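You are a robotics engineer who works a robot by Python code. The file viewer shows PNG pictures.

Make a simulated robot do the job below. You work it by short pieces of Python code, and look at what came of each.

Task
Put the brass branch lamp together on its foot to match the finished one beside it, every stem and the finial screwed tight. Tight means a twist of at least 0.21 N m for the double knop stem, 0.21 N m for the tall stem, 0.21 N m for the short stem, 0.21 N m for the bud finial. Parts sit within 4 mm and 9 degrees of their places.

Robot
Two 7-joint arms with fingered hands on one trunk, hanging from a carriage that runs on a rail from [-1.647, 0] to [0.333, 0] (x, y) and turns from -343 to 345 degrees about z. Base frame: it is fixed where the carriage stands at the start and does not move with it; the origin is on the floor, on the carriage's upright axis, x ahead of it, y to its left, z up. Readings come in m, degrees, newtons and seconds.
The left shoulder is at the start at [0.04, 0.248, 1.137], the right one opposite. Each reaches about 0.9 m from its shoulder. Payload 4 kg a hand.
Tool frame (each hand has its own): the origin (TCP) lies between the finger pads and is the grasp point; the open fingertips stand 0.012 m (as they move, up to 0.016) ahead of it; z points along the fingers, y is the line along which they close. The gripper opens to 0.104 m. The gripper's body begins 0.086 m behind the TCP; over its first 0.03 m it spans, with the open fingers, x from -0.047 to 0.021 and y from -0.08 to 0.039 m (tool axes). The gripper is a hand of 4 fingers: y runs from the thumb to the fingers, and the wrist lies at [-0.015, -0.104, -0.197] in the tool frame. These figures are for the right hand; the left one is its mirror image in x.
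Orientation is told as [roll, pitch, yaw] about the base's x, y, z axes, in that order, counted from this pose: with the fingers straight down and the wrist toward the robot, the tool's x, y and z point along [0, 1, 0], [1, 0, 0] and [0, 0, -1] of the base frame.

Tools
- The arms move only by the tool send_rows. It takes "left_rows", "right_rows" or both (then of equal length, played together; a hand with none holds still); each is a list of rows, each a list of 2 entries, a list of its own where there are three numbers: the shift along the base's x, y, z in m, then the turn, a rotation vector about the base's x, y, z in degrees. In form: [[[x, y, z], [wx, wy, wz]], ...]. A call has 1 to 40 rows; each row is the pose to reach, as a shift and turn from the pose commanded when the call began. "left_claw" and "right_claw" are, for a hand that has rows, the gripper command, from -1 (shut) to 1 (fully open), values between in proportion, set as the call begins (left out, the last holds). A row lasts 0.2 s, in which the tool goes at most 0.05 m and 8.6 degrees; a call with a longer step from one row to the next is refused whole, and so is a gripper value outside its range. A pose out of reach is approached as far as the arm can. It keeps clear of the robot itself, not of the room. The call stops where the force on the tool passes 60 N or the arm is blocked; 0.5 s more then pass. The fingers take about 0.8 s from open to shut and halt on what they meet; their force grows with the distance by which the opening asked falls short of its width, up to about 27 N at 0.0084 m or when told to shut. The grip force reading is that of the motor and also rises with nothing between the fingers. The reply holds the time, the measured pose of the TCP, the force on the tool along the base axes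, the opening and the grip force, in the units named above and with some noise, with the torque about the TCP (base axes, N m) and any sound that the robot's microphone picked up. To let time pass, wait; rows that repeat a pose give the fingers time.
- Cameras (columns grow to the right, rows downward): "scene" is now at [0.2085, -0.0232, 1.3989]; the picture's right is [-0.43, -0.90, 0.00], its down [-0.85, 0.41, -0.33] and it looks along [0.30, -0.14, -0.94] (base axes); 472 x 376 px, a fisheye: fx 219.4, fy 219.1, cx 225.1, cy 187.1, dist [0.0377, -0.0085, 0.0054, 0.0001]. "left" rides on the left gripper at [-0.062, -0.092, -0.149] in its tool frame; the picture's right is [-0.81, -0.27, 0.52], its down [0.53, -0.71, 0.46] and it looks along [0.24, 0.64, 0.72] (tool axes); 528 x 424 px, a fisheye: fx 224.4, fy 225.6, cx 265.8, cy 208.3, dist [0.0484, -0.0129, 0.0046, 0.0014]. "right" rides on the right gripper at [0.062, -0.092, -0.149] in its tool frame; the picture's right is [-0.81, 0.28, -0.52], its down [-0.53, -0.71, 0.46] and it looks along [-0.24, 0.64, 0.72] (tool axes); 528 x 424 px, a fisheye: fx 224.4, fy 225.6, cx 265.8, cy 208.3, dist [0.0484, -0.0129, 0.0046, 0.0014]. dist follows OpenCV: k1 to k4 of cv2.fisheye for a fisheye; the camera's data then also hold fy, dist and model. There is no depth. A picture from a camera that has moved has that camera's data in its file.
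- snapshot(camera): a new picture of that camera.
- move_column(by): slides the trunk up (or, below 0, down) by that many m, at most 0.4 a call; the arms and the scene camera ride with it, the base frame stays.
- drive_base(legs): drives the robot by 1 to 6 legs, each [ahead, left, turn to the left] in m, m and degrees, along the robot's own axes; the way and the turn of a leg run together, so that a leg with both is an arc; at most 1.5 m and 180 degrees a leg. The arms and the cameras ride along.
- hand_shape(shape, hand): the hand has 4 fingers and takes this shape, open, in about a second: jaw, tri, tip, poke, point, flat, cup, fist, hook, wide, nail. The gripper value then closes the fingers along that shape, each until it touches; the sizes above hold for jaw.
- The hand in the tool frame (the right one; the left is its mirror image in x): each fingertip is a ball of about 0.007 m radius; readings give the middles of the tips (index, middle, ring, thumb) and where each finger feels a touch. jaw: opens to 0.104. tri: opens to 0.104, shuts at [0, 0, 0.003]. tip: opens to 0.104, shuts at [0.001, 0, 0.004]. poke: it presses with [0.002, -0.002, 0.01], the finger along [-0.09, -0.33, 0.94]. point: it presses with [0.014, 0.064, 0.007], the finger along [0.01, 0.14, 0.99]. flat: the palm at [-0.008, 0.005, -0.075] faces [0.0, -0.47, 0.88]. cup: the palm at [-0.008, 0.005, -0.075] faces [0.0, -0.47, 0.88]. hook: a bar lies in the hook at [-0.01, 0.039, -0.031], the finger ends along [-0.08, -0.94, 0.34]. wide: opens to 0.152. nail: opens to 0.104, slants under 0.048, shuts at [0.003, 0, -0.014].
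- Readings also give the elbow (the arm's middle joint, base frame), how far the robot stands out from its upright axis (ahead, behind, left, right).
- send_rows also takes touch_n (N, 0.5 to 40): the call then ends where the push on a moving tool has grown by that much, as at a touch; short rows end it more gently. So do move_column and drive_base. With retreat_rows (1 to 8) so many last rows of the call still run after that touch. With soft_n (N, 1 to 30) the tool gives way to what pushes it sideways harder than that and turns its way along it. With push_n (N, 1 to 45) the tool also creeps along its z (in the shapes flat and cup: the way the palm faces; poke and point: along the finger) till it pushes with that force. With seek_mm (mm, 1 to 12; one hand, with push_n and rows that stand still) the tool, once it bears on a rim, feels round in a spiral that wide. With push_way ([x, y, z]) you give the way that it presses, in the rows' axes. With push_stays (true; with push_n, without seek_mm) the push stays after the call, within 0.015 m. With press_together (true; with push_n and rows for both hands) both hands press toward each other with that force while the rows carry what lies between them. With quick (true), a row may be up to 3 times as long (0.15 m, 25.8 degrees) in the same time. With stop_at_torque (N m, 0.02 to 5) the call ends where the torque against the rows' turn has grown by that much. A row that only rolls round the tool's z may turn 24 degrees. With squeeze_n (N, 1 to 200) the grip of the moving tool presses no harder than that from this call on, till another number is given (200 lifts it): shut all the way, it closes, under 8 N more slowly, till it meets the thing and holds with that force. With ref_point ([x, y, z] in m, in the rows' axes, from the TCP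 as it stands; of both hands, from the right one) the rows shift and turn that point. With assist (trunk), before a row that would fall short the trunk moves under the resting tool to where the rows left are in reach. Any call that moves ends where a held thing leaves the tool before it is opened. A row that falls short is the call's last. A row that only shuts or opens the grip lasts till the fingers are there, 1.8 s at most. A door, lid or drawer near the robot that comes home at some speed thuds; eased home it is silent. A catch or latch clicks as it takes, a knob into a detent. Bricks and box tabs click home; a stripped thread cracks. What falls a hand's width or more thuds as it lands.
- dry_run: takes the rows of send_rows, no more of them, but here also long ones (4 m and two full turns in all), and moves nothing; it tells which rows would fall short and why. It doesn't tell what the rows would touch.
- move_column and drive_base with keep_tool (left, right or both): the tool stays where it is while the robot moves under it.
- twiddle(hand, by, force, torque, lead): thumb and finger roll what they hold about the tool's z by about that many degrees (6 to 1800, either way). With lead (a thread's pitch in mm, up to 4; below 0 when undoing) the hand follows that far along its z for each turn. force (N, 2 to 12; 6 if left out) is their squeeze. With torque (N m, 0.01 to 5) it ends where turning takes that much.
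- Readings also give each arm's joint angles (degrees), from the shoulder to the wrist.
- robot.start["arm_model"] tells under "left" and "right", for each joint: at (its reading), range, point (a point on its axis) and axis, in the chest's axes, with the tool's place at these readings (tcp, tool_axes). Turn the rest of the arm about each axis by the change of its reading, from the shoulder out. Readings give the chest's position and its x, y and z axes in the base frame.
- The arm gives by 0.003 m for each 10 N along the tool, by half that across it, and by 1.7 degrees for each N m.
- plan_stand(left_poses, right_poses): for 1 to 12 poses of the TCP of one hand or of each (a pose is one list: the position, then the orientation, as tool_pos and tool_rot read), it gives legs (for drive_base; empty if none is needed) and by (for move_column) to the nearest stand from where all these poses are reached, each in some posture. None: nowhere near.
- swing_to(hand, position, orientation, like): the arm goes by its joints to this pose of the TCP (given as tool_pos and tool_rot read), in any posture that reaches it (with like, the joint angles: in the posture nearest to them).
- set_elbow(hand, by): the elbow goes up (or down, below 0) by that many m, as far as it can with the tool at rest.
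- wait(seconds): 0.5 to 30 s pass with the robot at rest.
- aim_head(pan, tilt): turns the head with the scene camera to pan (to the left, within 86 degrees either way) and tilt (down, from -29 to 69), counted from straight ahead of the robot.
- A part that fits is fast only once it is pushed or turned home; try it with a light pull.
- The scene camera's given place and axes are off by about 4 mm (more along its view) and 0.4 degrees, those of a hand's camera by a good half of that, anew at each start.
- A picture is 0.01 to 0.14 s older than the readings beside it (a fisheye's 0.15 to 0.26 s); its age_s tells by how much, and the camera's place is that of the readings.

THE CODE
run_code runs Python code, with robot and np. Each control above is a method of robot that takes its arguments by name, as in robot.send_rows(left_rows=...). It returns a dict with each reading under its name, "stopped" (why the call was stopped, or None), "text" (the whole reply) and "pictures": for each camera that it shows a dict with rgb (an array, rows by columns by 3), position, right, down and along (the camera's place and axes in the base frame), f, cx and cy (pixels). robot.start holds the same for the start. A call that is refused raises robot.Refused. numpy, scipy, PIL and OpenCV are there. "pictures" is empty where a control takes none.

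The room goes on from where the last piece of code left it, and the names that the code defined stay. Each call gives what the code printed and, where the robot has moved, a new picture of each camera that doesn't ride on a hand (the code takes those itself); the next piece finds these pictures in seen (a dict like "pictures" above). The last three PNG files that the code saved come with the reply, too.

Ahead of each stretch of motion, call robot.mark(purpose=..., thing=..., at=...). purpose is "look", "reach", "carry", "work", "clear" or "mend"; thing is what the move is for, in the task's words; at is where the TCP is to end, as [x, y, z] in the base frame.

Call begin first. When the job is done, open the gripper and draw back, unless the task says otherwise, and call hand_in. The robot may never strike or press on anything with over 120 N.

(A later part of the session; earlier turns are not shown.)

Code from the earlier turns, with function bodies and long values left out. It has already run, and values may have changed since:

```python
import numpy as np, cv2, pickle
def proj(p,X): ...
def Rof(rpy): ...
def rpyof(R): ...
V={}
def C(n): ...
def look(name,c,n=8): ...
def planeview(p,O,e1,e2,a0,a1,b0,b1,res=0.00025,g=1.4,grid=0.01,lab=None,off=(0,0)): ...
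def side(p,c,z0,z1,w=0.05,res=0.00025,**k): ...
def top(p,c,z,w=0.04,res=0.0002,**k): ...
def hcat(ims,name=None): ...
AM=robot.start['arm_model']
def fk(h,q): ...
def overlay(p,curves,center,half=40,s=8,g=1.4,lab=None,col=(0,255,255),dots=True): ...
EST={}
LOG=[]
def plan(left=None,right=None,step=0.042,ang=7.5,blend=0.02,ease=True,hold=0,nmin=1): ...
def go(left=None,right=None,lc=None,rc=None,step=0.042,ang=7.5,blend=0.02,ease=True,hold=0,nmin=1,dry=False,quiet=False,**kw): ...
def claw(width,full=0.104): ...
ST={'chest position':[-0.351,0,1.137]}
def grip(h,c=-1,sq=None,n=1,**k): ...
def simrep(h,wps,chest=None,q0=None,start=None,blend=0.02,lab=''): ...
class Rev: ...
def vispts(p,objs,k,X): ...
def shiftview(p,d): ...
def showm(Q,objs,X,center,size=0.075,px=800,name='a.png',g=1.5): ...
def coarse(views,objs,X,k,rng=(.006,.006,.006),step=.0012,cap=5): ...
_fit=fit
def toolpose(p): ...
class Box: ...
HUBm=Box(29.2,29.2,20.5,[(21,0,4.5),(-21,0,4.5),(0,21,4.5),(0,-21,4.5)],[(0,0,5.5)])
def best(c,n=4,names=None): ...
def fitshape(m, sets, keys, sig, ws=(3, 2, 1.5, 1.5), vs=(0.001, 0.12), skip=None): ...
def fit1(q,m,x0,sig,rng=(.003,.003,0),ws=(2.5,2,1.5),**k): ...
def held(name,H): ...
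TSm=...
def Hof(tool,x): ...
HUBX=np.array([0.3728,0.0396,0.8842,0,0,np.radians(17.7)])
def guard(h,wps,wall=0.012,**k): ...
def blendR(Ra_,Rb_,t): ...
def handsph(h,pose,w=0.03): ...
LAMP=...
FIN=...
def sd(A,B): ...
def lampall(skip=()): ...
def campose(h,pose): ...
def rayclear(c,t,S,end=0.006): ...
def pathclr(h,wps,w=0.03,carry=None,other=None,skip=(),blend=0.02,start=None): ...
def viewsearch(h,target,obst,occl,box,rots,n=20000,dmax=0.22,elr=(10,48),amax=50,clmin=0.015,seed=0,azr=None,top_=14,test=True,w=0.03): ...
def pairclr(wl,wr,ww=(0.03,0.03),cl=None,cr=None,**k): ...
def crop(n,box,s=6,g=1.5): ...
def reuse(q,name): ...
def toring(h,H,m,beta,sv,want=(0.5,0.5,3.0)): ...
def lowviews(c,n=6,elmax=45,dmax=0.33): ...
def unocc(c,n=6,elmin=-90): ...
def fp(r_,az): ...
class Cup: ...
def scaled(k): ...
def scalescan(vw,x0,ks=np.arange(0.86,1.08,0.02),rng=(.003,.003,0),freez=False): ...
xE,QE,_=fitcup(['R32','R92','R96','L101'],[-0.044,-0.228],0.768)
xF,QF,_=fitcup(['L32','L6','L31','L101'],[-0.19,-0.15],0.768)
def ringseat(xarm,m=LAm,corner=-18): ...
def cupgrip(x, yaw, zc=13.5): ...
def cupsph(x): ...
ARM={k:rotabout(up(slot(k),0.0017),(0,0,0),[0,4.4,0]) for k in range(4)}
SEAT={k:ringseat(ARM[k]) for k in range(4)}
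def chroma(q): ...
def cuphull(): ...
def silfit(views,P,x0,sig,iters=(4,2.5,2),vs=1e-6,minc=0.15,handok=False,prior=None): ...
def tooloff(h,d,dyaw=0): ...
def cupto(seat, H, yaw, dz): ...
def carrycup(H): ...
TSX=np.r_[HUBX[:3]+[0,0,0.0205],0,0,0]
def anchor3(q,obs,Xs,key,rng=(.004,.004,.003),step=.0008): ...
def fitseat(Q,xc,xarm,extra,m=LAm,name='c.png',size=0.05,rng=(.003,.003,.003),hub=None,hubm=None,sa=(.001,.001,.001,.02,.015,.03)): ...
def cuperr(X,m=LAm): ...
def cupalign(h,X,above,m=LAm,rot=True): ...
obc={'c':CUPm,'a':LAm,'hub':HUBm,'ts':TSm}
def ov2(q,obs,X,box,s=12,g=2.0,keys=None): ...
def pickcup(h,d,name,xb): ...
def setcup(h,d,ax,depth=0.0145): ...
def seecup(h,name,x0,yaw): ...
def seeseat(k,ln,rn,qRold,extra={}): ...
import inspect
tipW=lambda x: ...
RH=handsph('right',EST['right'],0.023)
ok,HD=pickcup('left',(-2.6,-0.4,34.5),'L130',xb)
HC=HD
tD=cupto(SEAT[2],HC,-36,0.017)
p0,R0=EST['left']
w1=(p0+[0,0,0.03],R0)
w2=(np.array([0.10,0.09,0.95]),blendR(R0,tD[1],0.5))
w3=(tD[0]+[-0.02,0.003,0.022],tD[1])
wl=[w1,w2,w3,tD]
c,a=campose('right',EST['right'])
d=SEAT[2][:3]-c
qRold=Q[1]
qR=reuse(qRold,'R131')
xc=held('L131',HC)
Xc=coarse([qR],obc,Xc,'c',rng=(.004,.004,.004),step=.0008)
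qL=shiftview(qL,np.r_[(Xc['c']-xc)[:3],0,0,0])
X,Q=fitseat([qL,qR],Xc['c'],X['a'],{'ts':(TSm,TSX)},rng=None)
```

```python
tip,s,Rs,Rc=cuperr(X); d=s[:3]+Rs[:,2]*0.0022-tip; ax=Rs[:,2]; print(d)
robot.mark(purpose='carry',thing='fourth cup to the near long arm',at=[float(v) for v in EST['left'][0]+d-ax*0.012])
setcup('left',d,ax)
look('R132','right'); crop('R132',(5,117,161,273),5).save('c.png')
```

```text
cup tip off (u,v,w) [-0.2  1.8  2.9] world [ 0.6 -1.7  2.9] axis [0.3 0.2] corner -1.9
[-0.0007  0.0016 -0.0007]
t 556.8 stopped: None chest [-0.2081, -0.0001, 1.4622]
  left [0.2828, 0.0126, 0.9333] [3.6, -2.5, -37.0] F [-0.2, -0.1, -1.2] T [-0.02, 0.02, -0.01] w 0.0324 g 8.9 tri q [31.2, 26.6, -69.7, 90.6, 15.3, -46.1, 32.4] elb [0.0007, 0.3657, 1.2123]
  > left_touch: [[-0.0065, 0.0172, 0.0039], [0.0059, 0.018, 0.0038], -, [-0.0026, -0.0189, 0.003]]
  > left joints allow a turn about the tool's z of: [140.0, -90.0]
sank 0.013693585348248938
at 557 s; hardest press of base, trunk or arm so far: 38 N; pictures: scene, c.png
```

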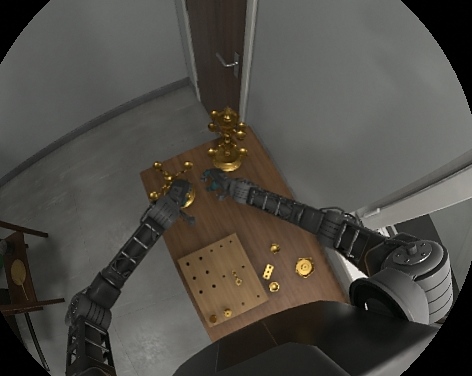

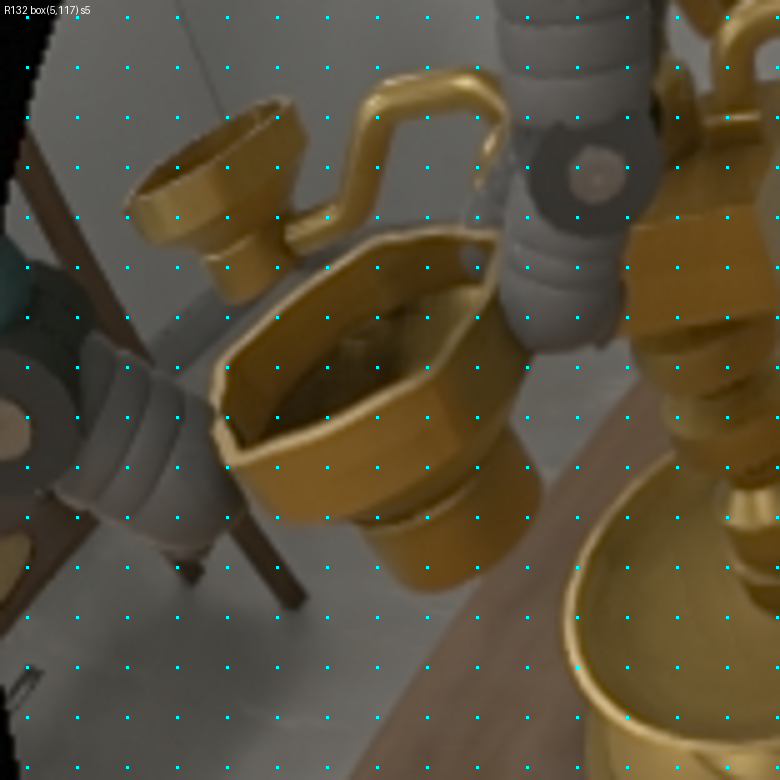

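```python
SEAT[2]=ringseat(X['a']); ARM[2]=X['a']; LAMP['c2']=cupsph(SEAT[2]); qRv=Q[1]
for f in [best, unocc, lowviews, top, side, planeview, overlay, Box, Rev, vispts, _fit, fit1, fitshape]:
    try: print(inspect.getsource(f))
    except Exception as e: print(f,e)
print(HUBm.__dict__.keys(), {k:v for k,v in HUBm.__dict__.items() if np.size(v)<20})
```

```text
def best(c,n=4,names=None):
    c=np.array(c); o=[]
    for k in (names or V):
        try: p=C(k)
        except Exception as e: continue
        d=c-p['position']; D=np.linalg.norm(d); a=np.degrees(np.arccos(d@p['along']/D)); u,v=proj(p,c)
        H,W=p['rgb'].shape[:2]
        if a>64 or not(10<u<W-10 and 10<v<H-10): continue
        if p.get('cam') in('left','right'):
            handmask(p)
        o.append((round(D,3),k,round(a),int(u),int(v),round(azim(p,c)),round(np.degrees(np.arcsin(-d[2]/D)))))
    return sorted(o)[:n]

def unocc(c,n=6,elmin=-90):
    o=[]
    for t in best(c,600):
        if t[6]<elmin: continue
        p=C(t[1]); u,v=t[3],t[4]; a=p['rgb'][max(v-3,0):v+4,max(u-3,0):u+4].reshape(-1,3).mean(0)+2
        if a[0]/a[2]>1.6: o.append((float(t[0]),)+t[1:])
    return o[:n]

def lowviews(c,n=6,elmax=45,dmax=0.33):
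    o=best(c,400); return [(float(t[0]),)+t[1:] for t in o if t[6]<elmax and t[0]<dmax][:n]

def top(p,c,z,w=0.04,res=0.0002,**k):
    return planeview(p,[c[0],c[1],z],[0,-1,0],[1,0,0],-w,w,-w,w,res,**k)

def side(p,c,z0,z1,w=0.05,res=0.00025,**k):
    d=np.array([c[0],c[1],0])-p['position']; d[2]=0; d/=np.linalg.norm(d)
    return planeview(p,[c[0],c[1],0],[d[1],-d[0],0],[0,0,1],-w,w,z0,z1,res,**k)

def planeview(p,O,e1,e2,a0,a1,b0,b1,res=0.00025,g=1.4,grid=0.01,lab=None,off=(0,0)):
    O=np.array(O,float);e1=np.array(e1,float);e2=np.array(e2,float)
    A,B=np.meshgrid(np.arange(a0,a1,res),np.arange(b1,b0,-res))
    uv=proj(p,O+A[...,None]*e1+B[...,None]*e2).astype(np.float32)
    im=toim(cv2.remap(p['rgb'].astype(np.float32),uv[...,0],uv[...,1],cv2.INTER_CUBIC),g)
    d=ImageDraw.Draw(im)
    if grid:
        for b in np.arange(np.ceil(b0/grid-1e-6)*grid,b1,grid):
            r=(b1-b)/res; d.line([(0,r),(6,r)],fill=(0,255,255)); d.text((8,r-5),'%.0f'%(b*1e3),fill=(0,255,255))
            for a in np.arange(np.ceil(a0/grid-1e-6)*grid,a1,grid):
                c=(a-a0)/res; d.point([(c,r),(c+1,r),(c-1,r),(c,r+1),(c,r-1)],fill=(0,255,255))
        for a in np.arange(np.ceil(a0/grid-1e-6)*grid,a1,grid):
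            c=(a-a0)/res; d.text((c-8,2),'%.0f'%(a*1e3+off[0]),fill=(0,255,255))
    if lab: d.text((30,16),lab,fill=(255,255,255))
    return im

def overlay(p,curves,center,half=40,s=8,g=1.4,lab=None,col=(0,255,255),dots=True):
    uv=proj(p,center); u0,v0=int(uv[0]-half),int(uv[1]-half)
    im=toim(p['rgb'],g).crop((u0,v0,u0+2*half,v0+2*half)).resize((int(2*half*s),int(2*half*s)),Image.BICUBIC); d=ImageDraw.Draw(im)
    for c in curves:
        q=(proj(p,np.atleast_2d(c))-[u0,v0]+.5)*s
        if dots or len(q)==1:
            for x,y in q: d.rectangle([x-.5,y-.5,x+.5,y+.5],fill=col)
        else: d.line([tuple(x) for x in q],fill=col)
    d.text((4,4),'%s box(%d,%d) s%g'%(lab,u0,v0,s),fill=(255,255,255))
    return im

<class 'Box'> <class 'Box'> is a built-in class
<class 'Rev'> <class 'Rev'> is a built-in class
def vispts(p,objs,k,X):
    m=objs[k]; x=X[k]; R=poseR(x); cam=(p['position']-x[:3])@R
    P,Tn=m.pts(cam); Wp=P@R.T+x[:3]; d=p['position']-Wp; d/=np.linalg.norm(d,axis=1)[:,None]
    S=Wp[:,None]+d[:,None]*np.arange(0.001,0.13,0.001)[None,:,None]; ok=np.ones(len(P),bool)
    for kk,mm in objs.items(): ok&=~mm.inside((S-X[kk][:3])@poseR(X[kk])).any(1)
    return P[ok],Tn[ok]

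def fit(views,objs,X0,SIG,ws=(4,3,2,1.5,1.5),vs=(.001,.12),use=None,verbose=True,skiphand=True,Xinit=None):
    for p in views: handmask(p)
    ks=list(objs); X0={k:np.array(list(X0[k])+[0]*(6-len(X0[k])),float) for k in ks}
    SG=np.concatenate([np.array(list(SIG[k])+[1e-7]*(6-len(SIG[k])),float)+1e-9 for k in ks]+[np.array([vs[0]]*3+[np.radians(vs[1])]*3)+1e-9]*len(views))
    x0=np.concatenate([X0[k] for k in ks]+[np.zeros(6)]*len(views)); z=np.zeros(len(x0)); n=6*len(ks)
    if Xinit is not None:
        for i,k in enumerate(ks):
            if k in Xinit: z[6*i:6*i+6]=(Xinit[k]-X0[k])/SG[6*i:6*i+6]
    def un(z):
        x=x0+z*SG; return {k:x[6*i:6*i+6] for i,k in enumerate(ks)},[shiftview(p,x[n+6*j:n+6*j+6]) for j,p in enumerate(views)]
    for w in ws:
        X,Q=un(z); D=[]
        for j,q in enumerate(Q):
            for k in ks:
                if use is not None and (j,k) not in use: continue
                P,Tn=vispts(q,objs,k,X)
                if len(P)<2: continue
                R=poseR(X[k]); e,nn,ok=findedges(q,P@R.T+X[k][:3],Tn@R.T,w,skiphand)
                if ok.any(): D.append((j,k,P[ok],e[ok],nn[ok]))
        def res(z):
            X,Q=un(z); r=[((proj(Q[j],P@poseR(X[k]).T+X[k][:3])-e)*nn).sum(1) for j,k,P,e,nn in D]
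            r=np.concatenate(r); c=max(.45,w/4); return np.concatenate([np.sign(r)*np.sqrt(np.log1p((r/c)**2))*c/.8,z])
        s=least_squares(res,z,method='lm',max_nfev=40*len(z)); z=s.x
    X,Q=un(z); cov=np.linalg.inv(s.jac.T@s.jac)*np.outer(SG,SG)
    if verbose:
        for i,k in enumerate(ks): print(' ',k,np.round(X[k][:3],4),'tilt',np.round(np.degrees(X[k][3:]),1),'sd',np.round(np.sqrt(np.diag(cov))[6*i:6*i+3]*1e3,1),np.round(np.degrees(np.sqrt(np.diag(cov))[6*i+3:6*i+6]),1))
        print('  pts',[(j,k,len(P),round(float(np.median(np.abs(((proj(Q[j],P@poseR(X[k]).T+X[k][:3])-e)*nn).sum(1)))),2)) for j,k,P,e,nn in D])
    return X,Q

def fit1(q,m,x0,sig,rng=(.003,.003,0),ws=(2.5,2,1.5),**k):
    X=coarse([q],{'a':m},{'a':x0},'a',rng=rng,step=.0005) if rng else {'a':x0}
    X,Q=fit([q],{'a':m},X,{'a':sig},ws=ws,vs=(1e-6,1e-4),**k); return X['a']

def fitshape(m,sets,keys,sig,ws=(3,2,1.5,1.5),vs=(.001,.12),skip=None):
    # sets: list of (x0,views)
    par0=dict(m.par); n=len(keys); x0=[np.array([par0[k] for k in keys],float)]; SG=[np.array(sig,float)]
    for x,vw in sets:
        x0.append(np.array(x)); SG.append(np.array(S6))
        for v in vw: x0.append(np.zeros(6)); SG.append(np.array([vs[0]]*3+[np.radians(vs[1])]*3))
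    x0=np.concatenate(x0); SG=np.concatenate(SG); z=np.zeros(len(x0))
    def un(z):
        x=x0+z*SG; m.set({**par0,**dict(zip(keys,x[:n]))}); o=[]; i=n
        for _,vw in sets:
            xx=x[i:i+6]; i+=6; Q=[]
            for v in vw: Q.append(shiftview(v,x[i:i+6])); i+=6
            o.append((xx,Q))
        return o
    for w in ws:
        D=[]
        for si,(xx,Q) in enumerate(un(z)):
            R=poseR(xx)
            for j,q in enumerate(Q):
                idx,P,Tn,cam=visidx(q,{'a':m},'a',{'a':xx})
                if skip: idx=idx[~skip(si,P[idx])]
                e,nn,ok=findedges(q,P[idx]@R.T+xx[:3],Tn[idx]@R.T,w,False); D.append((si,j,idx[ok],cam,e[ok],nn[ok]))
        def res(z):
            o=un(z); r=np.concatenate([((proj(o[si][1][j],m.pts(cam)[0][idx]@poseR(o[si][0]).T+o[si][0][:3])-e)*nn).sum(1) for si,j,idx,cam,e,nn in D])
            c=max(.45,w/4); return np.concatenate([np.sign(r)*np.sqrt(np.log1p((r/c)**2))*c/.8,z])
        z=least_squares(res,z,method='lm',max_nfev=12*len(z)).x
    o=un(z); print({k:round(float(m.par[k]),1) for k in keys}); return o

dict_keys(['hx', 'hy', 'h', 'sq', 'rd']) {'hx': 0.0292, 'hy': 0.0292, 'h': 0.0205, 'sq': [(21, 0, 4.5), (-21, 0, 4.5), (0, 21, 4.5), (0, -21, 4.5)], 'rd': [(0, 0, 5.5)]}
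at 557 s; hardest press of base, trunk or arm so far: 38 N; pictures: none, as the robot has not moved
```

```python
bh=np.array([-0.1185,-0.1595,0.777])
u=unocc(bh+[0.007,-0.008,0],12); print(u)
u2=lowviews([0.4385,-0.2402,1.003],12); print(u2)
ims=[top(C(t[1]),bh,0.777,w=0.045,res=0.0002,lab=t[1]) for t in u[:4]]
hcat(ims,'b.png')
ims=[side(C(t[1]),[0.4385,-0.2402],0.97,1.16,w=0.06,res=0.00028,lab=t[1]) for t in u2[:4]]
hcat(ims,'c.png')
```

```text
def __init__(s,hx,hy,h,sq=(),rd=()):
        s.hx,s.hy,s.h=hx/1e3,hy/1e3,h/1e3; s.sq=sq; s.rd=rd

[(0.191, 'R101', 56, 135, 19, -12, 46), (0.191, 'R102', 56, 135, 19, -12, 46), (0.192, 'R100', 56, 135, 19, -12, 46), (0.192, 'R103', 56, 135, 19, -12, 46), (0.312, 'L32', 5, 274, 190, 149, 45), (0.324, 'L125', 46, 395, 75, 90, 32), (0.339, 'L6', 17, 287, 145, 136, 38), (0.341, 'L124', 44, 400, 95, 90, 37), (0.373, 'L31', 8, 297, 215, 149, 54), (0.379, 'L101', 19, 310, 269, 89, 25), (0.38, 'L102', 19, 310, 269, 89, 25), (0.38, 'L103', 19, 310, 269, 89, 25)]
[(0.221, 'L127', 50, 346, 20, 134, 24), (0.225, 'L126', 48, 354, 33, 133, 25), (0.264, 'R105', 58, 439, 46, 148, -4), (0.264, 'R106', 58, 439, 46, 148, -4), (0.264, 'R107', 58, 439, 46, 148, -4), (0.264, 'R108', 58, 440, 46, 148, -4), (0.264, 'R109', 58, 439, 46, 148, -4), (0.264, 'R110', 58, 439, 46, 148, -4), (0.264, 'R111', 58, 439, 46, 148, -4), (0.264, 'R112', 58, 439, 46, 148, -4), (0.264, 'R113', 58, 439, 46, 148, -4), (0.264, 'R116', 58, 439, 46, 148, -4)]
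at 557 s; hardest press of base, trunk or arm so far: 38 N; pictures: b.png, c.png
```

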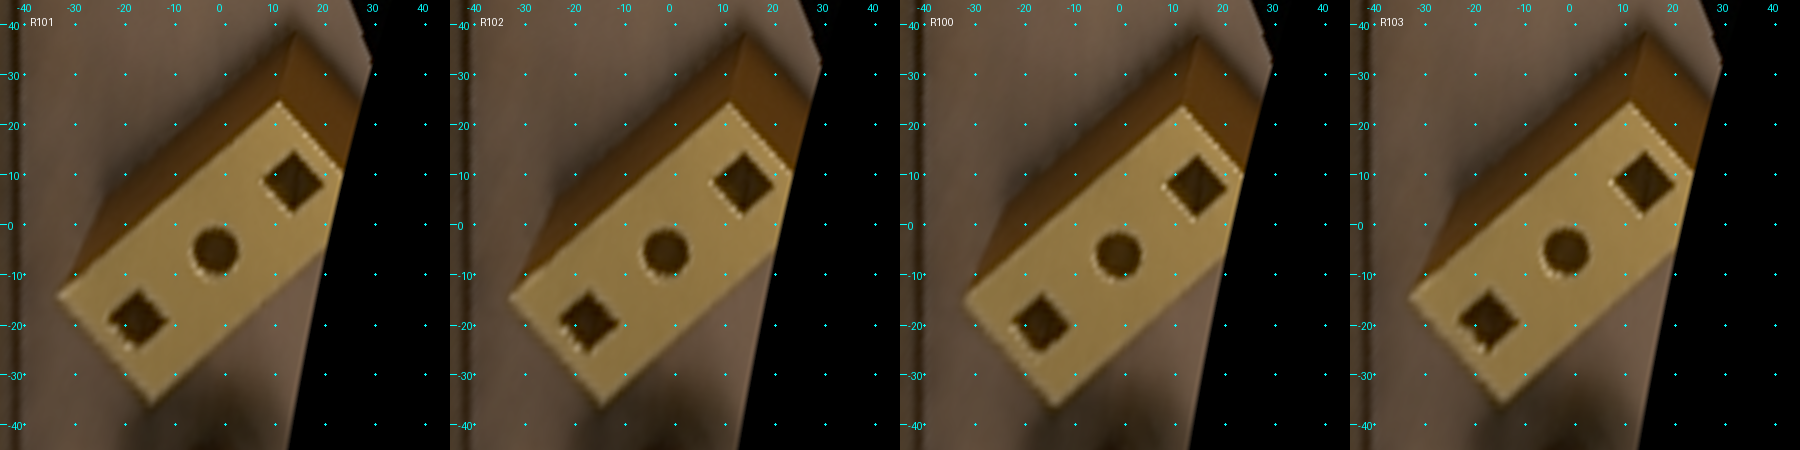

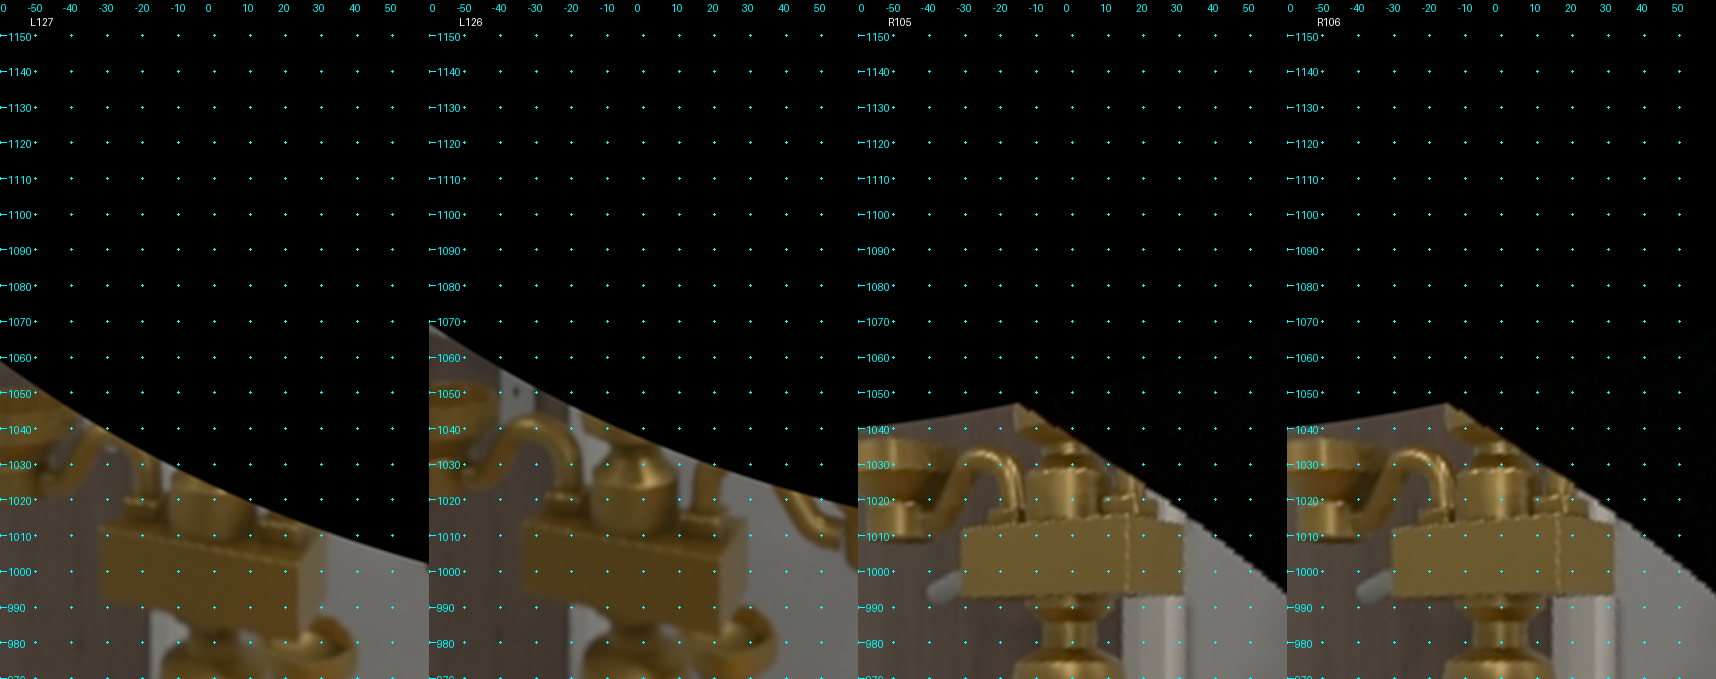

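```python
for r in LOG:
    t=r['clock']
    if 140<t<262:
        print(round(t,1),np.round(r['chest position'],3)[[0,2]],'L',np.round(r['left_tool_pos'],3),np.round(r['left_tool_rot']),round(r['left_width'],4),r['left_shape'], 'R',np.round(r['right_tool_pos'],3),np.round(r['right_tool_rot']),round(r['right_width'],3),(r['stopped'] or '')[:30], np.round(r['left_torque'][2],2))
print(LOG[-1]['trunk travel left (down, up)'],LOG[-1]['stands out'])
```

```text
142.9 [-0.268  1.368] L [0.37  0.042 0.866] [  0.  -0. -72.] 0.0218 tri R [ 0.294 -0.078  0.872] [ 0. -0.  6.] 0.055  0.0
146.3 [-0.269  1.367] L [0.366 0.039 0.866] [-0.  0. 48.] 0.0478 tri R [ 0.293 -0.078  0.872] [ 0. -0.  6.] 0.055  0.01
149.6 [-0.268  1.367] L [0.371 0.041 0.865] [  0.  -0. -72.] 0.0219 tri R [ 0.294 -0.078  0.872] [ 0. -0.  6.] 0.055  0.01
153.0 [-0.268  1.369] L [0.366 0.039 0.864] [-0.  0. 48.] 0.047 tri R [ 0.293 -0.078  0.872] [ 0. -0.  6.] 0.055  0.0
157.4 [-0.267  1.369] L [0.37  0.042 0.864] [  0.  -0. -72.] 0.0229 tri R [ 0.295 -0.078  0.872] [ 0. -0.  6.] 0.055  0.04
161.7 [-0.267  1.367] L [0.367 0.039 0.864] [-0.  0. 48.] 0.0467 tri R [ 0.295 -0.078  0.873] [ 0. -0.  6.] 0.055  -0.01
166.1 [-0.267  1.368] L [0.369 0.041 0.864] [  0.  -0. -72.] 0.0258 tri R [ 0.293 -0.078  0.873] [ 0. -0.  6.] 0.055  0.04
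170.3 [-0.266  1.368] L [0.367 0.04  0.861] [-0.  1. 48.] 0.0471 tri R [ 0.294 -0.077  0.872] [ 0. -0.  6.] 0.055  -0.01
173.3 [-0.268  1.367] L [0.368 0.041 0.865] [  0.  -0. -72.] 0.0207 tri R [ 0.294 -0.077  0.872] [ 0. -0.  6.] 0.055  0.09
177.7 [-0.268  1.367] L [0.368 0.039 0.865] [-0.  1. 48.] 0.047 tri R [ 0.293 -0.077  0.872] [ 0. -0.  6.] 0.055  0.01
181.7 [-0.268  1.366] L [0.369 0.041 0.865] [  0.   0. -72.] 0.0213 tri R [ 0.293 -0.078  0.872] [ 0. -0.  6.] 0.055  0.04
185.8 [-0.268  1.366] L [0.369 0.039 0.866] [ 0.  0. 48.] 0.0473 tri R [ 0.293 -0.078  0.872] [ 0. -0.  6.] 0.055  -0.02
189.5 [-0.268  1.367] L [0.368 0.041 0.864] [ -0.   0. -72.] 0.022 tri R [ 0.292 -0.077  0.872] [ 0. -0.  6.] 0.055  0.03
193.7 [-0.267  1.367] L [0.37  0.037 0.866] [-0.  0. 48.] 0.0474 tri R [ 0.293 -0.077  0.872] [ 0. -0.  6.] 0.055  0.01
198.3 [-0.267  1.367] L [0.369 0.039 0.864] [  0.  -0. -72.] 0.0207 tri R [ 0.292 -0.078  0.872] [ 0. -0.  6.] 0.055  0.09
201.9 [-0.266  1.368] L [0.37  0.04  0.866] [-0.  0. 48.] 0.0475 tri R [ 0.294 -0.078  0.872] [ 0. -0.  6.] 0.055  0.04
205.3 [-0.267  1.368] L [0.37  0.04  0.863] [ 0. -0.  8.] 0.0194 tri R [ 0.294 -0.078  0.872] [ 0. -0.  6.] 0.055 stopped in row 8 (left hand):  0.15
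207.9 [-0.267  1.368] L [0.37  0.04  0.862] [ 1. -1. -1.] 0.0185 tri R [ 0.294 -0.078  0.872] [ 0. -0.  6.] 0.055 stopped in row 7 (left hand):  0.27
209.3 [-0.267  1.368] L [0.371 0.04  0.862] [ 1. -1. -4.] 0.0186 tri R [ 0.294 -0.078  0.872] [ 0. -0.  6.] 0.055 stopped in row 3 (left hand):  0.28
209.8 [-0.267  1.368] L [0.37  0.04  0.862] [ 1. -1. -4.] 0.0185 tri R [ 0.295 -0.079  0.871] [ 0. -0.  6.] 0.055  0.28
210.7 [-0.267  1.368] L [0.371 0.04  0.864] [-0.  0. -4.] 0.0505 tri R [ 0.295 -0.078  0.871] [ 0. -0.  6.] 0.055  0.0
212.6 [-0.266  1.365] L [0.302 0.059 0.961] [ -0.   0. -35.] 0.0551 tri R [ 0.295 -0.078  0.872] [ 0. -0.  6.] 0.055  -0.02
215.1 [-0.554  1.366] L [0.013 0.058 0.96 ] [ -0.   0. -35.] 0.0551 tri R [ 0.005 -0.079  0.872] [ 0. -1.  6.] 0.055  -0.03
217.3 [-0.555  1.366] L [-0.194 -0.074  0.93 ] [ -0.   0. -45.] 0.0498 tri R [ 0.04  -0.202  0.811] [-0.  0. -0.] 0.084  -0.03
219.2 [-0.555  1.366] L [-0.193 -0.075  0.85 ] [ -0.   0. -45.] 0.0498 tri R [ 0.041 -0.202  0.772] [-0. -0.  0.] 0.084  -0.01
221.3 [-0.555  1.366] L [-0.193 -0.075  0.85 ] [ -0.   0. -45.] 0.0262 tri R [ 0.04  -0.202  0.772] [-0.  0.  0.] 0.053  0.0
224.9 [-0.556  1.366] L [-0.001  0.211  0.904] [  0.   0. -55.] 0.0213 tri R [ 0.034 -0.034  0.953] [ 0.  0. 20.] 0.046  -0.01
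226.1 [-0.556  1.412] L [-0.001  0.21   0.948] [ -0.   0. -55.] 0.0213 tri R [ 0.034 -0.035  0.999] [ 0.  0. 20.] 0.046  0.01
228.7 [-0.208  1.411] L [0.346 0.211 0.948] [ -0.   0. -55.] 0.0209 tri R [ 0.381 -0.035  0.999] [ 0.  0. 20.] 0.046  0.01
230.5 [-0.208  1.412] L [0.335 0.204 0.892] [ -0.  -0. -62.] 0.0211 tri R [0.373 0.04  0.946] [ 0.  0. 20.] 0.046  -0.01
233.4 [-0.208  1.411] L [0.335 0.204 0.892] [ -0.  -0. -62.] 0.0211 tri R [0.37  0.04  0.902] [ 2. -1. 21.] 0.046 stopped in row 10 (right hand) -0.01
234.6 [-0.208  1.411] L [0.335 0.204 0.892] [ -0.  -0. -62.] 0.0211 tri R [0.37  0.04  0.902] [ 2. -1. 21.] 0.073  0.02
238.9 [-0.208  1.412] L [0.371 0.04  1.004] [ 0. -0. 66.] 0.0212 tri R [ 0.302 -0.09   0.874] [ 0.  0. -8.] 0.073  -0.04
240.9 [-0.208  1.411] L [0.37  0.039 0.981] [ 0. -0. 66.] 0.0206 tri R [ 0.303 -0.089  0.874] [ 0.  0. -8.] 0.073 stopped in row 7 (left hand):  0.02
245.4 [-0.208  1.412] L [0.371 0.04  0.979] [   0.   -0. -114.] 0.0208 tri R [ 0.302 -0.089  0.874] [ 0.  0. -8.] 0.073  0.01
250.1 [-0.208  1.412] L [0.371 0.04  0.976] [ 0.  0. 66.] 0.0468 tri R [ 0.303 -0.089  0.874] [ 0.  0. -8.] 0.073  0.02
255.6 [-0.208  1.414] L [0.369 0.041 0.977] [  -0.    0. -114.] 0.0213 tri R [ 0.303 -0.09   0.874] [ 0.  0. -8.] 0.073  0.01
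259.7 [-0.208  1.413] L [0.372 0.04  0.977] [ 0.  0. 66.] 0.0462 tri R [ 0.303 -0.089  0.874] [ 0.  0. -8.] 0.073  0.01
[-0.585, 0.178] [0.59, 0.094, 0.445, 0.409]
at 557 s; hardest press of base, trunk or arm so far: 38 N; pictures: none, as the robot has not moved
```

```python
BARm=Box(29.2,14.6,20.5,sq=[(21,0,4.5),(-21,0,4.5)],rd=[(0,0,5.5)])
p0,R0=EST['left']
w1=(p0+ax*0.04,R0)
gB=(np.array([-0.120,-0.159,0.774]),Rof([0,0,-49]))
wl=[w1,(np.array([0.15,0.0,0.98]),Rof([0,0,-40])),(np.array([-0.09,-0.13,0.87]),gB[1]),(gB[0]+[0,0,0.04],gB[1]),gB]
qB=simrep('left',wl,lab='hub')
go(left=wl,dry=True)
print(ST['right_elbow'],ST['right_joint angles'], fk('right',np.array(ST['right_joint angles']))[2]+ST['chest position'])
print(fk('left',qB)[2]+ST['chest position'])
tB=(np.array([0.3728,0.0396,1.045]),Rof([0,0,18]))
qT=simrep('left',[(gB[0]+[0,0,0.1],gB[1]),(np.array([0.1,0.03,1.05]),Rof([0,0,-15])),tB],q0=qB,lab='place')
for yw in(-20,-45,-70):
    gS=(np.array([-0.192,0.065,0.82]),Rof([0,0,yw]))
    qS=simrep('left',[(np.array([0.1,0.1,1.06]),Rof([0,0,-15])),(gS[0]+[0,0,0.08],gS[1]),gS],q0=qT,lab='stem %d'%yw)
print(AM['left']['range'])
```

```text
hub left clr wall/table/lamp [0.26  0.006 0.257] end elbow [-0.171  0.241  1.136] q [ -0.   4. -91.  71. -36. -44.  63.] margin j2 27
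15 rows: every row is in reach
left fingertips at the last pose, as now bent (base frame): [[-0.111, -0.181, 0.77], [-0.098, -0.17, 0.77], [-0.103, -0.139, 0.84], [-0.136, -0.14, 0.771]]
[-0.0688, -0.3252, 1.1625] [14.4, 17.8, -46.1, 62.0, -8.6, -9.9, 82.7] [[-0.1681 -0.1766  1.4622]
 [-0.1681 -0.2484  1.4622]
 [-0.145  -0.2782  1.3725]
 [-0.0688 -0.3265  1.1617]
 [ 0.0117 -0.2926  1.0845]
 [ 0.1916 -0.1822  0.9724]
 [ 0.2321 -0.1636  0.9401]]
[[-0.1681  0.1764  1.4622]
 [-0.1681  0.2482  1.4622]
 [-0.1689  0.2554  1.3652]
 [-0.1712  0.2415  1.1364]
 [-0.1732  0.1499  1.0643]
 [-0.1772 -0.0704  0.9713]
 [-0.1554 -0.0953  0.9273]]
place left clr wall/table/lamp [0.26  0.006 0.211] end elbow [0.016 0.263 1.194] q [ 31.   7. -46.  85.  -6. -85.  62.] margin j4 12
stem -20 left clr wall/table/lamp [0.415 0.072 0.211] end elbow [-0.28   0.414  1.205] q [-25.  36. -78. 101. -62. -56.  92.] margin j4 3
stem -45 left clr wall/table/lamp [0.415 0.059 0.211] end elbow [-0.258  0.441  1.216] q [-21.  42. -78. 104. -55. -39.  70.] margin j4 3
stem -70 left clr wall/table/lamp [0.415 0.054 0.211] end elbow [-0.222  0.458  1.219] q [-14.  45. -81. 106. -32. -26.  36.] margin j4 3
[[-66.0, 170.0], [-23.0, 147.0], [-147.0, 147.0], [2.0, 144.0], [-164.0, 164.0], [-115.0, 115.0], [-172.0, 172.0]]
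at 560 s; hardest press of base, trunk or arm so far: 38 N; pictures: scene
```

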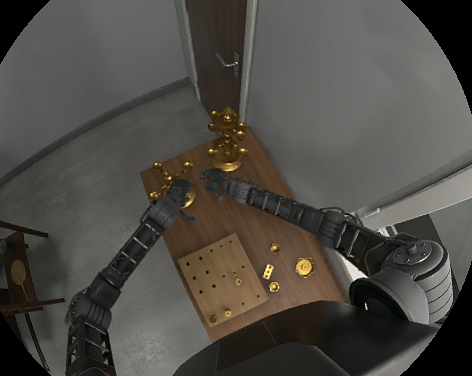

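```python
tgt=np.array([0.3728,0.0396,1.03])
obst=np.vstack([lampall(),FIN]+[handsph('left',((0.3728,0.0396,1.01),Rof([0,0,y])),0.07) for y in(18,)]+[handsph('left',((0.3728,0.0396,1.045),Rof([0,0,y])),0.046) for y in range(-114,70,20)])
occl=np.vstack([handsph('left',((0.3728,0.0396,1.06),Rof([0,0,18])),0.058),LAMP['c2'],LAMP['c3']])
res=viewsearch('right',tgt,obst,occl,[[0.26,0.40],[-0.16,-0.05],[0.84,0.96]],[[15,55],[-35,10],[-20,50]],n=20000,dmax=0.19,elr=(-5,20),amax=48,clmin=0.02,w=0.023,top_=25)
```

```text
[251  40  40   0]
0 [ 0.167 47.995 13.673 26.454  0.028  0.012] [ 0.323 -0.067  0.914] [ 23.  -3. -20.] m40 j6 9[ 11.  18. -44.  86. -12. -48.  82.][-0.09 -0.33  1.16]
1 [ 0.168 41.603  6.452 32.49   0.023  0.018] [ 0.39  -0.085  0.958] [ 16. -31.  -6.] m33 j6 9[  7.  11. -31.  81. -43. -24.  76.][-0.1  -0.29  1.15]
2 [ 0.172 42.303  7.979 18.336  0.022  0.015] [ 0.332 -0.063  0.921] [ 16. -14. -14.] m36 j6 9[  8.  14. -42.  86. -27. -45.  78.][-0.1  -0.31  1.15]
3 [ 0.173 46.189 19.913 28.734  0.038  0.008] [ 0.302 -0.063  0.919] [17.  6. -7.] m40 j6 9[ 25.  27. -60.  88.  13. -52.  73.][-0.03 -0.37  1.2 ]
4 [ 0.173 30.512 16.562 23.542  0.024  0.009] [ 0.36  -0.053  0.959] [ 16. -20.  -3.] m40 j6 9[ 15.  20. -47.  87. -20. -38.  73.][-0.07 -0.34  1.16]
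5 [ 0.174 47.574 18.609 40.224  0.024  0.013] [ 0.326 -0.067  0.917] [ 31.   6. -17.] m40 j6 9[ 19.  26. -52.  85.   9. -41.  83.][-0.05 -0.37  1.18]
6 [ 0.177 38.103  5.144 25.43   0.025  0.017] [ 0.372 -0.072  0.955] [ 29. -31. -19.] m15 j6 9[ -4.  -8. -12.  81. -60. -10.  79.][-0.16 -0.2   1.14]
7 [ 0.177 42.696  6.739 30.949  0.026  0.017] [ 0.376 -0.083  0.952] [ 30. -28. -20.] m22 j6 9[ -1.  -1. -18.  81. -50. -15.  80.][-0.15 -0.24  1.14]
8 [ 0.177 45.637  3.775 14.28   0.032  0.018] [ 0.318 -0.062  0.909] [ 16. -14. -18.] m33 j6 9[  4.  10. -39.  85. -34. -46.  80.][-0.12 -0.29  1.14]
9 [ 0.178 40.006 18.763 33.579  0.024  0.01 ] [ 0.319 -0.056  0.923] [17.  3.  9.] m40 j6 9[ 39.  31. -75.  84.  26. -39.  63.][ 0.02 -0.39  1.24]
10 [ 0.179 36.186 17.193 30.903  0.025  0.01 ] [ 0.361 -0.066  0.956] [ 27. -17. -12.] m40 j6 9[ 10.  18. -40.  87. -21. -33.  79.][-0.09 -0.33  1.16]
11 [ 0.18  44.705 15.953 18.732  0.028  0.009] [ 0.295 -0.054  0.919] [ 19.  -0. -18.] m40 j6 9[ 11.  19. -47.  91. -10. -55.  80.][-0.09 -0.33  1.16]
12 [ 0.18  47.889 17.452 32.897  0.032  0.011] [ 0.295 -0.055  0.911] [ 28.   9. -15.] m40 j6 9[ 19.  27. -54.  88.  12. -46.  82.][-0.06 -0.37  1.18]
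13 [ 0.181 40.45   0.475 27.922  0.024  0.02 ] [ 0.376 -0.082  0.951] [ 25. -35. -15.] m11 j6 2[ -4. -12.  -5.  79. -64.  -2.  72.][-0.16 -0.18  1.14]
14 [ 0.182 35.619 18.3   21.969  0.034  0.008] [ 0.329 -0.061  0.946] [ 15. -10.  -7.] m40 j6 9[ 16.  22. -50.  91. -12. -49.  73.][-0.07 -0.35  1.17]
15 [ 0.182 47.265 10.965 30.243  0.029  0.014] [ 0.322 -0.077  0.913] [18. -5. -8.] m40 j6 9[ 17.  25. -52.  87.  -4. -43.  75.][-0.06 -0.36  1.18]
16 [ 0.183 42.528 10.245 35.505  0.028  0.016] [ 0.378 -0.085  0.957] [ 32. -25. -18.] m30 j6 9[  2.   7. -24.  83. -38. -18.  80.][-0.13 -0.28  1.14]
17 [ 0.183 45.714  8.335 32.719  0.02   0.017] [ 0.317 -0.053  0.898] [25. -2. -1.] m40 j6 9[ 26.  28. -63.  81.  10. -32.  75.][-0.03 -0.38  1.2 ]
18 [ 0.183 45.938 17.94  25.401  0.04   0.008] [ 0.331 -0.098  0.956] [ 15. -15. -19.] m40 j6 9[  7.  17. -40.  94. -27. -53.  78.][-0.11 -0.32  1.15]
19 [ 0.183 38.194 19.912 20.156  0.03   0.006] [ 0.305 -0.053  0.935] [16. -2. -8.] m40 j6 9[ 18.  24. -54.  92.  -2. -54.  74.][-0.05 -0.36  1.18]
20 [ 0.184 47.969  6.446 25.623  0.03   0.016] [ 0.303 -0.052  0.892] [17. -1.  1.] m40 j6 9[ 25.  27. -63.  83.   7. -40.  71.][-0.03 -0.37  1.19]
21 [ 0.184 43.007 18.246 29.832  0.035  0.009] [ 0.335 -0.081  0.945] [ 24. -10. -19.] m40 j6 9[  8.  19. -40.  91. -18. -44.  81.][-0.1  -0.34  1.16]
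22 [ 0.185 34.343  4.604  9.894  0.03   0.018] [ 0.333 -0.054  0.941] [ 16. -26. -17.] m25 j6 9[ -1.   3. -32.  85. -55. -37.  83.][-0.15 -0.25  1.14]
23 [ 0.186 34.617 11.566 26.054  0.026  0.013] [ 0.354 -0.067  0.954] [ 19. -23.  -6.] m40 j6 9[  8.  18. -40.  88. -28. -33.  75.][-0.1  -0.33  1.15]
24 [ 0.186 43.769 -0.051 14.765  0.028  0.02 ] [ 0.322 -0.056  0.905] [ 19. -18. -17.] m29 j6 9[  1.   7. -34.  83. -42. -37.  82.][-0.14 -0.27  1.14]
at 560 s; hardest press of base, trunk or arm so far: 38 N; pictures: none, as the robot has not moved
```

```python
vR=(np.array([0.327,-0.075,0.924]),Rof([18,-10,-4]))
c,a=campose('right',vR); d=tgt-c; print(c,np.linalg.norm(d),np.degrees(np.arccos(d@a/np.linalg.norm(d))),np.degrees(np.arctan2(d[1],d[0])), sd(handsph('right',vR,0.023),obst))
wr=[vR]
xB=np.array([-0.1215,-0.1585,0.757,0,0,np.radians(-49.4)])
preB=(np.array([xB[0],xB[1],0.815]),Rof([0,0,-49.4]))
wl=[(p0+ax*0.045,R0),(np.array([0.15,0.02,0.99]),Rof([0,0,-40])),(np.array([-0.09,-0.125,0.865]),preB[1]),preB]
pathclr('left',wl,0.075,skip=('c2',)); pathclr('right',wr,0.023); pairclr(wl,wr,(0.075,0.023))
guard('right',wr)
CE=np.vstack([cupsph(xE),cupsph(xF)]); print(xE,xF,sd(handsph('left',(np.array([xB[0],xB[1],0.773]),preB[1]),0.075),CE))
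go(left=wl,right=wr,dry=True)
```

```text
[ 0.2097 -0.0538  1.0664] 0.19151055787663016 42.301035516832826 29.80159371285606 0.0298789085376851
left hand-lamp/fin/zmin[/load-lamp/zmin][/other] [0.022 0.113 0.804] at [0.   0.   0.99]
right hand-lamp/fin/zmin[/load-lamp/zmin][/other] [0.024 0.026 0.82 ] at [0.71 0.53 0.  ]
15 rows; hand-hand [ 86  73  46  31  30  32  50  80 104 130 156 187 219 250 262]
right clr [0.003 0.082 0.082] q [ 16.  26. -52.  88.  -8. -40.  74.] elb [-0.064 -0.37   1.178] margin j2 41 min|j6| 10
Traceback (most recent call last):
  File "code286", line 8, in <module>
    guard('right',wr)
    ~~~~~^^^^^^^^^^^^
  File "code158", line 5, in guard
    assert cl[0]>wall and cl[1]>0.0 and cl[2]>0.01, 'too close'
           ^^^^^^^^^^^^^^^^^^^^^^^^^^^^^^^^^^^^^^^
AssertionError: too close
at 560 s; hardest press of base, trunk or arm so far: 38 N; pictures: none, as the robot has not moved
```

```python
vR=(np.array([0.337,-0.070,0.928]),Rof([16,-16,-13]))
c,a=campose('right',vR); d=tgt-c; print(c,np.linalg.norm(d),np.degrees(np.arccos(d@a/np.linalg.norm(d))),np.degrees(np.arctan2(d[1],d[0])), sd(handsph('right',vR,0.023),obst))
wr=[vR]
pathclr('right',wr,0.023); pairclr(wl,wr,(0.075,0.023))
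guard('right',wr)
CE=np.vstack([cupsph(xE),cupsph(xF)]); print(xE,xF,sd(handsph('left',(np.array([xB[0],xB[1],0.773]),preB[1]),0.075),CE))
# where would things fall in the picture
q=dict(C('R132')); pR,RR_=EST['right']; Rd=vR[1]@RR_.T
q2=dict(q); q2['position']=c
for k in('right','down','along'): q2[k]=Rd@q[k]
print(proj(q2,np.array([[0.3728,0.0396,z] for z in(0.9,1.0,1.05,1.1,1.15)])))
go(left=wl,right=wr,dry=True)
```

```text
[ 0.2119 -0.0221  1.0567] 0.1743540365264789 42.07673556572766 20.989006249860907 0.022716218234969658
right hand-lamp/fin/zmin[/load-lamp/zmin][/other] [0.019 0.025 0.82 ] at [0.71 0.5  0.  ]
15 rows; hand-hand [ 85  72  41  22  18  22  43  69  91 111 138 169 202 235 248]
right clr [0.046 0.082 0.082] q [  8.  15. -41.  86. -28. -43.  77.] elb [-0.101 -0.312  1.15 ] margin j2 38 min|j6| 10
[-0.0439 -0.2299  0.768   0.0001  0.0001  0.1192] [-0.1878 -0.1505  0.7689  0.      0.      0.4526] 0.015946058695041395
[[149.7243 215.8315]
 [157.9811 115.5773]
 [171.0861  48.2084]
 [192.0052 -21.9188]
 [218.0504 -85.9836]]
15 rows: every row is in reach
left fingertips at the last pose, as now bent (base frame): [[-0.113, -0.181, 0.811], [-0.101, -0.169, 0.811], [-0.104, -0.139, 0.881], [-0.138, -0.14, 0.812]]
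right fingertips at the last pose, as now bent (base frame): [[0.357, -0.064, 0.932], [0.356, -0.081, 0.928], [0.31, -0.104, 0.972], [0.32, -0.065, 0.92]]
at 564 s; hardest press of base, trunk or arm so far: 38 N; pictures: scene
```

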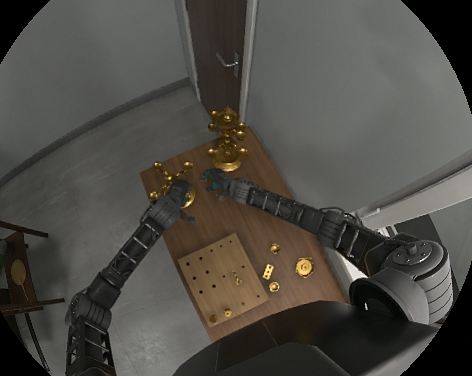

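```python
wl=[(p0+ax*0.045,R0),(np.array([0.17,0.07,0.985]),Rof([0,0,-40])),(np.array([-0.09,-0.12,0.865]),preB[1]),preB]
pathclr('left',wl,0.075,skip=('c2',)); pairclr(wl,wr,(0.075,0.023))
rows,tg=plan(wl,wr); r=robot.dry_run(**rows); print(r['text'][:80])
assert 'every row' in r['text']
robot.mark(purpose='clear',thing='fourth cup',at=[float(v) for v in wl[0][0]])
grip('left',claw(0.05),n=2)
robot.mark(purpose='reach',thing='bar hub',at=[xB[0],xB[1],0.773])
go(left=wl,right=wr,lc=claw(0.075),hold=2)
look('L133','left'); look('R133','right')
xb=fit1(C('L133'),BARm,xB,[.003,.003,.0003,.001,.001,.05],rng=(.006,.006,0))
print(np.round(Hof(toolpose(V['L133']),xb)[0]*1e3,1))
hcat([showm([C('L133')],{'a':BARm},{'a':xb},xb[:3]+[0,0,.01],size=0.06,px=700,name=None),crop('R133',(30,0,290,260),3)],'c.png')
```

```text
left hand-lamp/fin/zmin[/load-lamp/zmin][/other] [0.022 0.113 0.804] at [0.   0.   0.99]
15 rows; hand-hand [ 85  77  64  66  55  43  54  78  99 115 140 169 201 235 248]
every row is in reach
left fingertips at the last pose, as now bent (base frame)
t 568.2 stopped: None chest [-0.208, -0.0001, 1.4622]
  left [0.2829, 0.013, 0.9331] [3.6, -2.5, -37.0] F [0.3, -0.3, -0.4] T [-0.03, 0.02, 0.0] w 0.0498 g 0.0 tri q [31.2, 26.6, -69.7, 90.6, 15.3, -46.1, 32.4] elb [0.0007, 0.3657, 1.2123]
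  > left_mean force: [0.11, -0.06, 0.08]
  > left joints allow a turn about the tool's z of: [140.0, -90.0]
  tips [[-0.0088, 0.0319, 0.0037], [0.0097, 0.0322, 0.0043], [0.0238, -0.0064, -0.0564], [-0.0003, -0.033, 0.0031]]
t 571.9 stopped: None chest [-0.208, -0.0, 1.4623]
  left [-0.1212, -0.1581, 0.8139] [0.3, 0.1, -48.9] F [-0.3, -1.0, -0.8] T [-0.01, -0.01, 0.01] w 0.0739 g 0.1 tri q [-2.5, 7.4, -88.8, 81.5, -33.9, -49.2, 56.4] elb [-0.1801, 0.2613, 1.1357]
  right [0.3371, -0.0697, 0.9287] [16.2, -15.9, -12.9] F [0.5, 0.0, 0.1] T [0.01, 0.03, 0.01] w 0.0234 g 0.0 tri q [8.0, 14.5, -41.3, 86.1, -28.1, -42.9, 77.1] elb [-0.1017, -0.3081, 1.1487]
  > left_mean force: [-0.35, 0.05, -0.27]
  > right_mean force: [-0.07, 0.33, 0.2]
  > left joints allow a turn about the tool's z of: [70.0, -50.0]
  > right joints allow a turn about the tool's z of: [50.0, -340.0]
  a [-0.1185 -0.1589  0.7569] tilt [  0.   -0.  -48.7] sd [0.2 0.2 0.3] [0.1 0.1 0.3]
  pts [(0, 'a', 177, 0.54)]
[ 1.   3.1 57.3]
at 572 s; hardest press of base, trunk or arm so far: 38 N; pictures: scene, c.png
```

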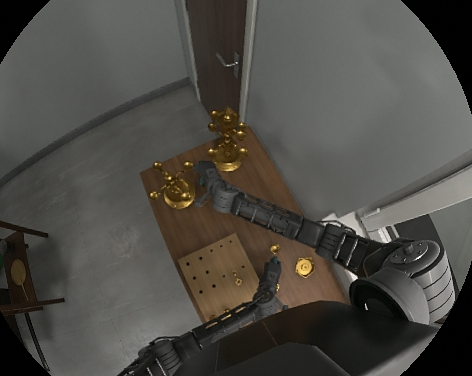

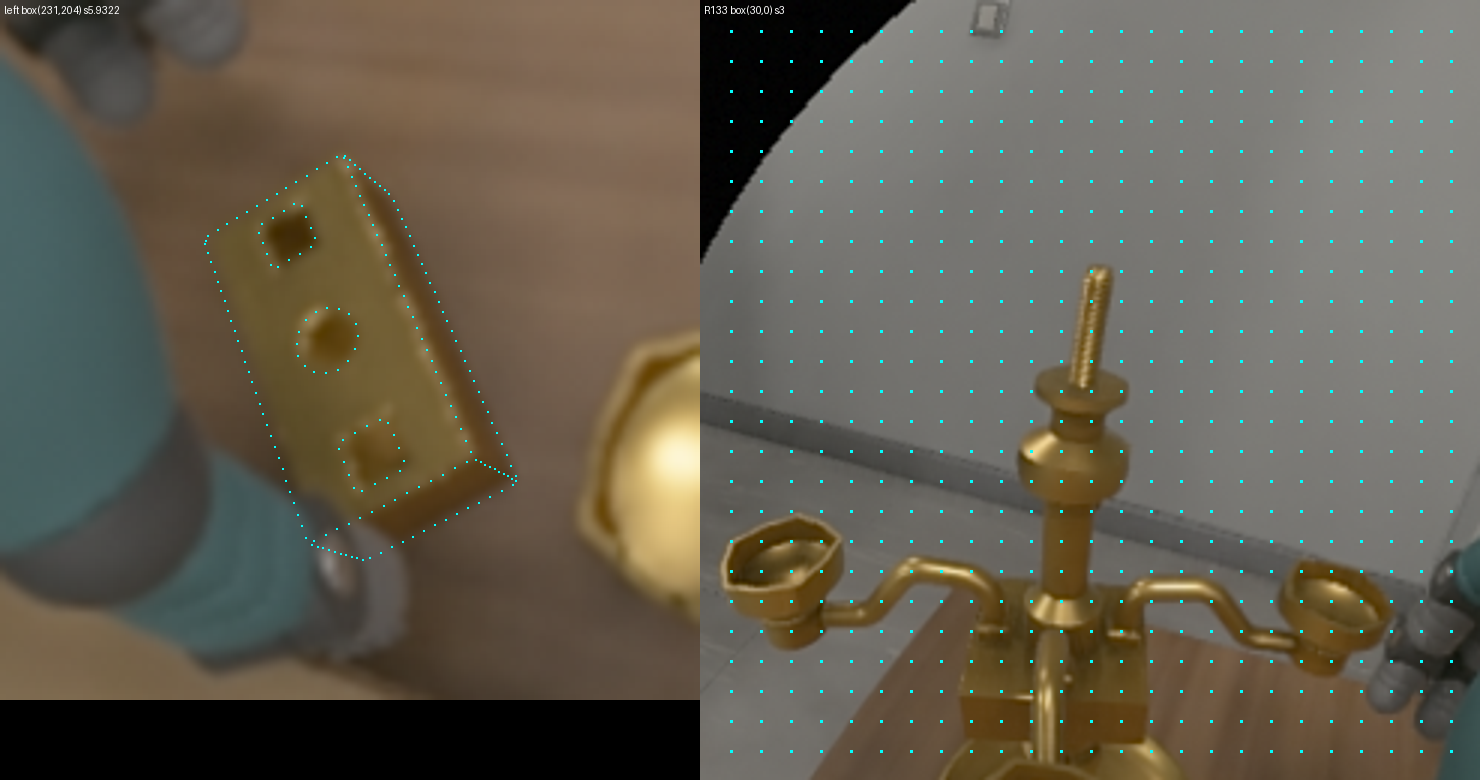

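```python
t1=tooloff('left',(0.8,3.0,15)); t2=tooloff('left',(0.8,3.0,40.5)); print(t2[0])
r=go(left=[t1,t2],step=0.015,blend=0.005)
r=grip('left',-1,sq=14,n=3)
look('L134','left')
xb2=fit1(C('L134'),BARm,xb,[.003,.003,.0003,.001,.001,.05],rng=(.003,.003,0))
HB=Hof(toolpose(V['L134']),xb2); print(np.round(HB[0]*1e3,1))
showm([C('L134')],{'a':BARm},{'a':xb2},xb2[:3]+[0,0,.01],size=0.06,px=700,name='c.png')
```

```text
[-0.1188 -0.16    0.7741]
t 573.5 stopped: None chest [-0.208, -0.0001, 1.4623]
  left [-0.1194, -0.1598, 0.775] [0.3, 0.1, -48.9] F [0.5, -0.2, -0.6] T [-0.01, 0.0, -0.01] w 0.0739 g 0.1 tri q [-2.7, 3.9, -87.8, 70.9, -37.8, -42.9, 61.2] elb [-0.1817, 0.2383, 1.1397]
  > left joints allow a turn about the tool's z of: [70.0, -40.0]
t 575.4 stopped: None chest [-0.208, -0.0, 1.4623]
  left [-0.1193, -0.1598, 0.7751] [0.3, 0.1, -48.9] F [-0.4, 0.8, 0.4] T [0.01, -0.02, 0.01] w 0.0513 g 13.3 tri q [-2.7, 3.9, -87.8, 70.9, -37.8, -42.9, 61.3] elb [-0.1817, 0.2383, 1.1397]
  > left_mean force: [-0.07, -0.04, 0.0]
  > left_touch: [[-0.008, 0.0283, 0.0039], [0.0087, 0.0285, 0.0047], -, [-0.0006, -0.0303, 0.0033]]
  > left joints allow a turn about the tool's z of: [70.0, -40.0]
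  tips [[-0.0079, 0.0326, 0.0043], [0.0087, 0.0329, 0.0044], [0.0255, -0.0056, -0.0624], [0.0001, -0.0353, 0.0031]]
  a [-0.1171 -0.1589  0.7569] tilt [  0.   0. -49.] sd [0.2 0.2 0.3] [0.1 0.1 0.3]
  pts [(0, 'a', 126, 0.47)]
[ 1.4 -0.1 16.6]
at 575 s; hardest press of base, trunk or arm so far: 38 N; pictures: scene, c.png
```

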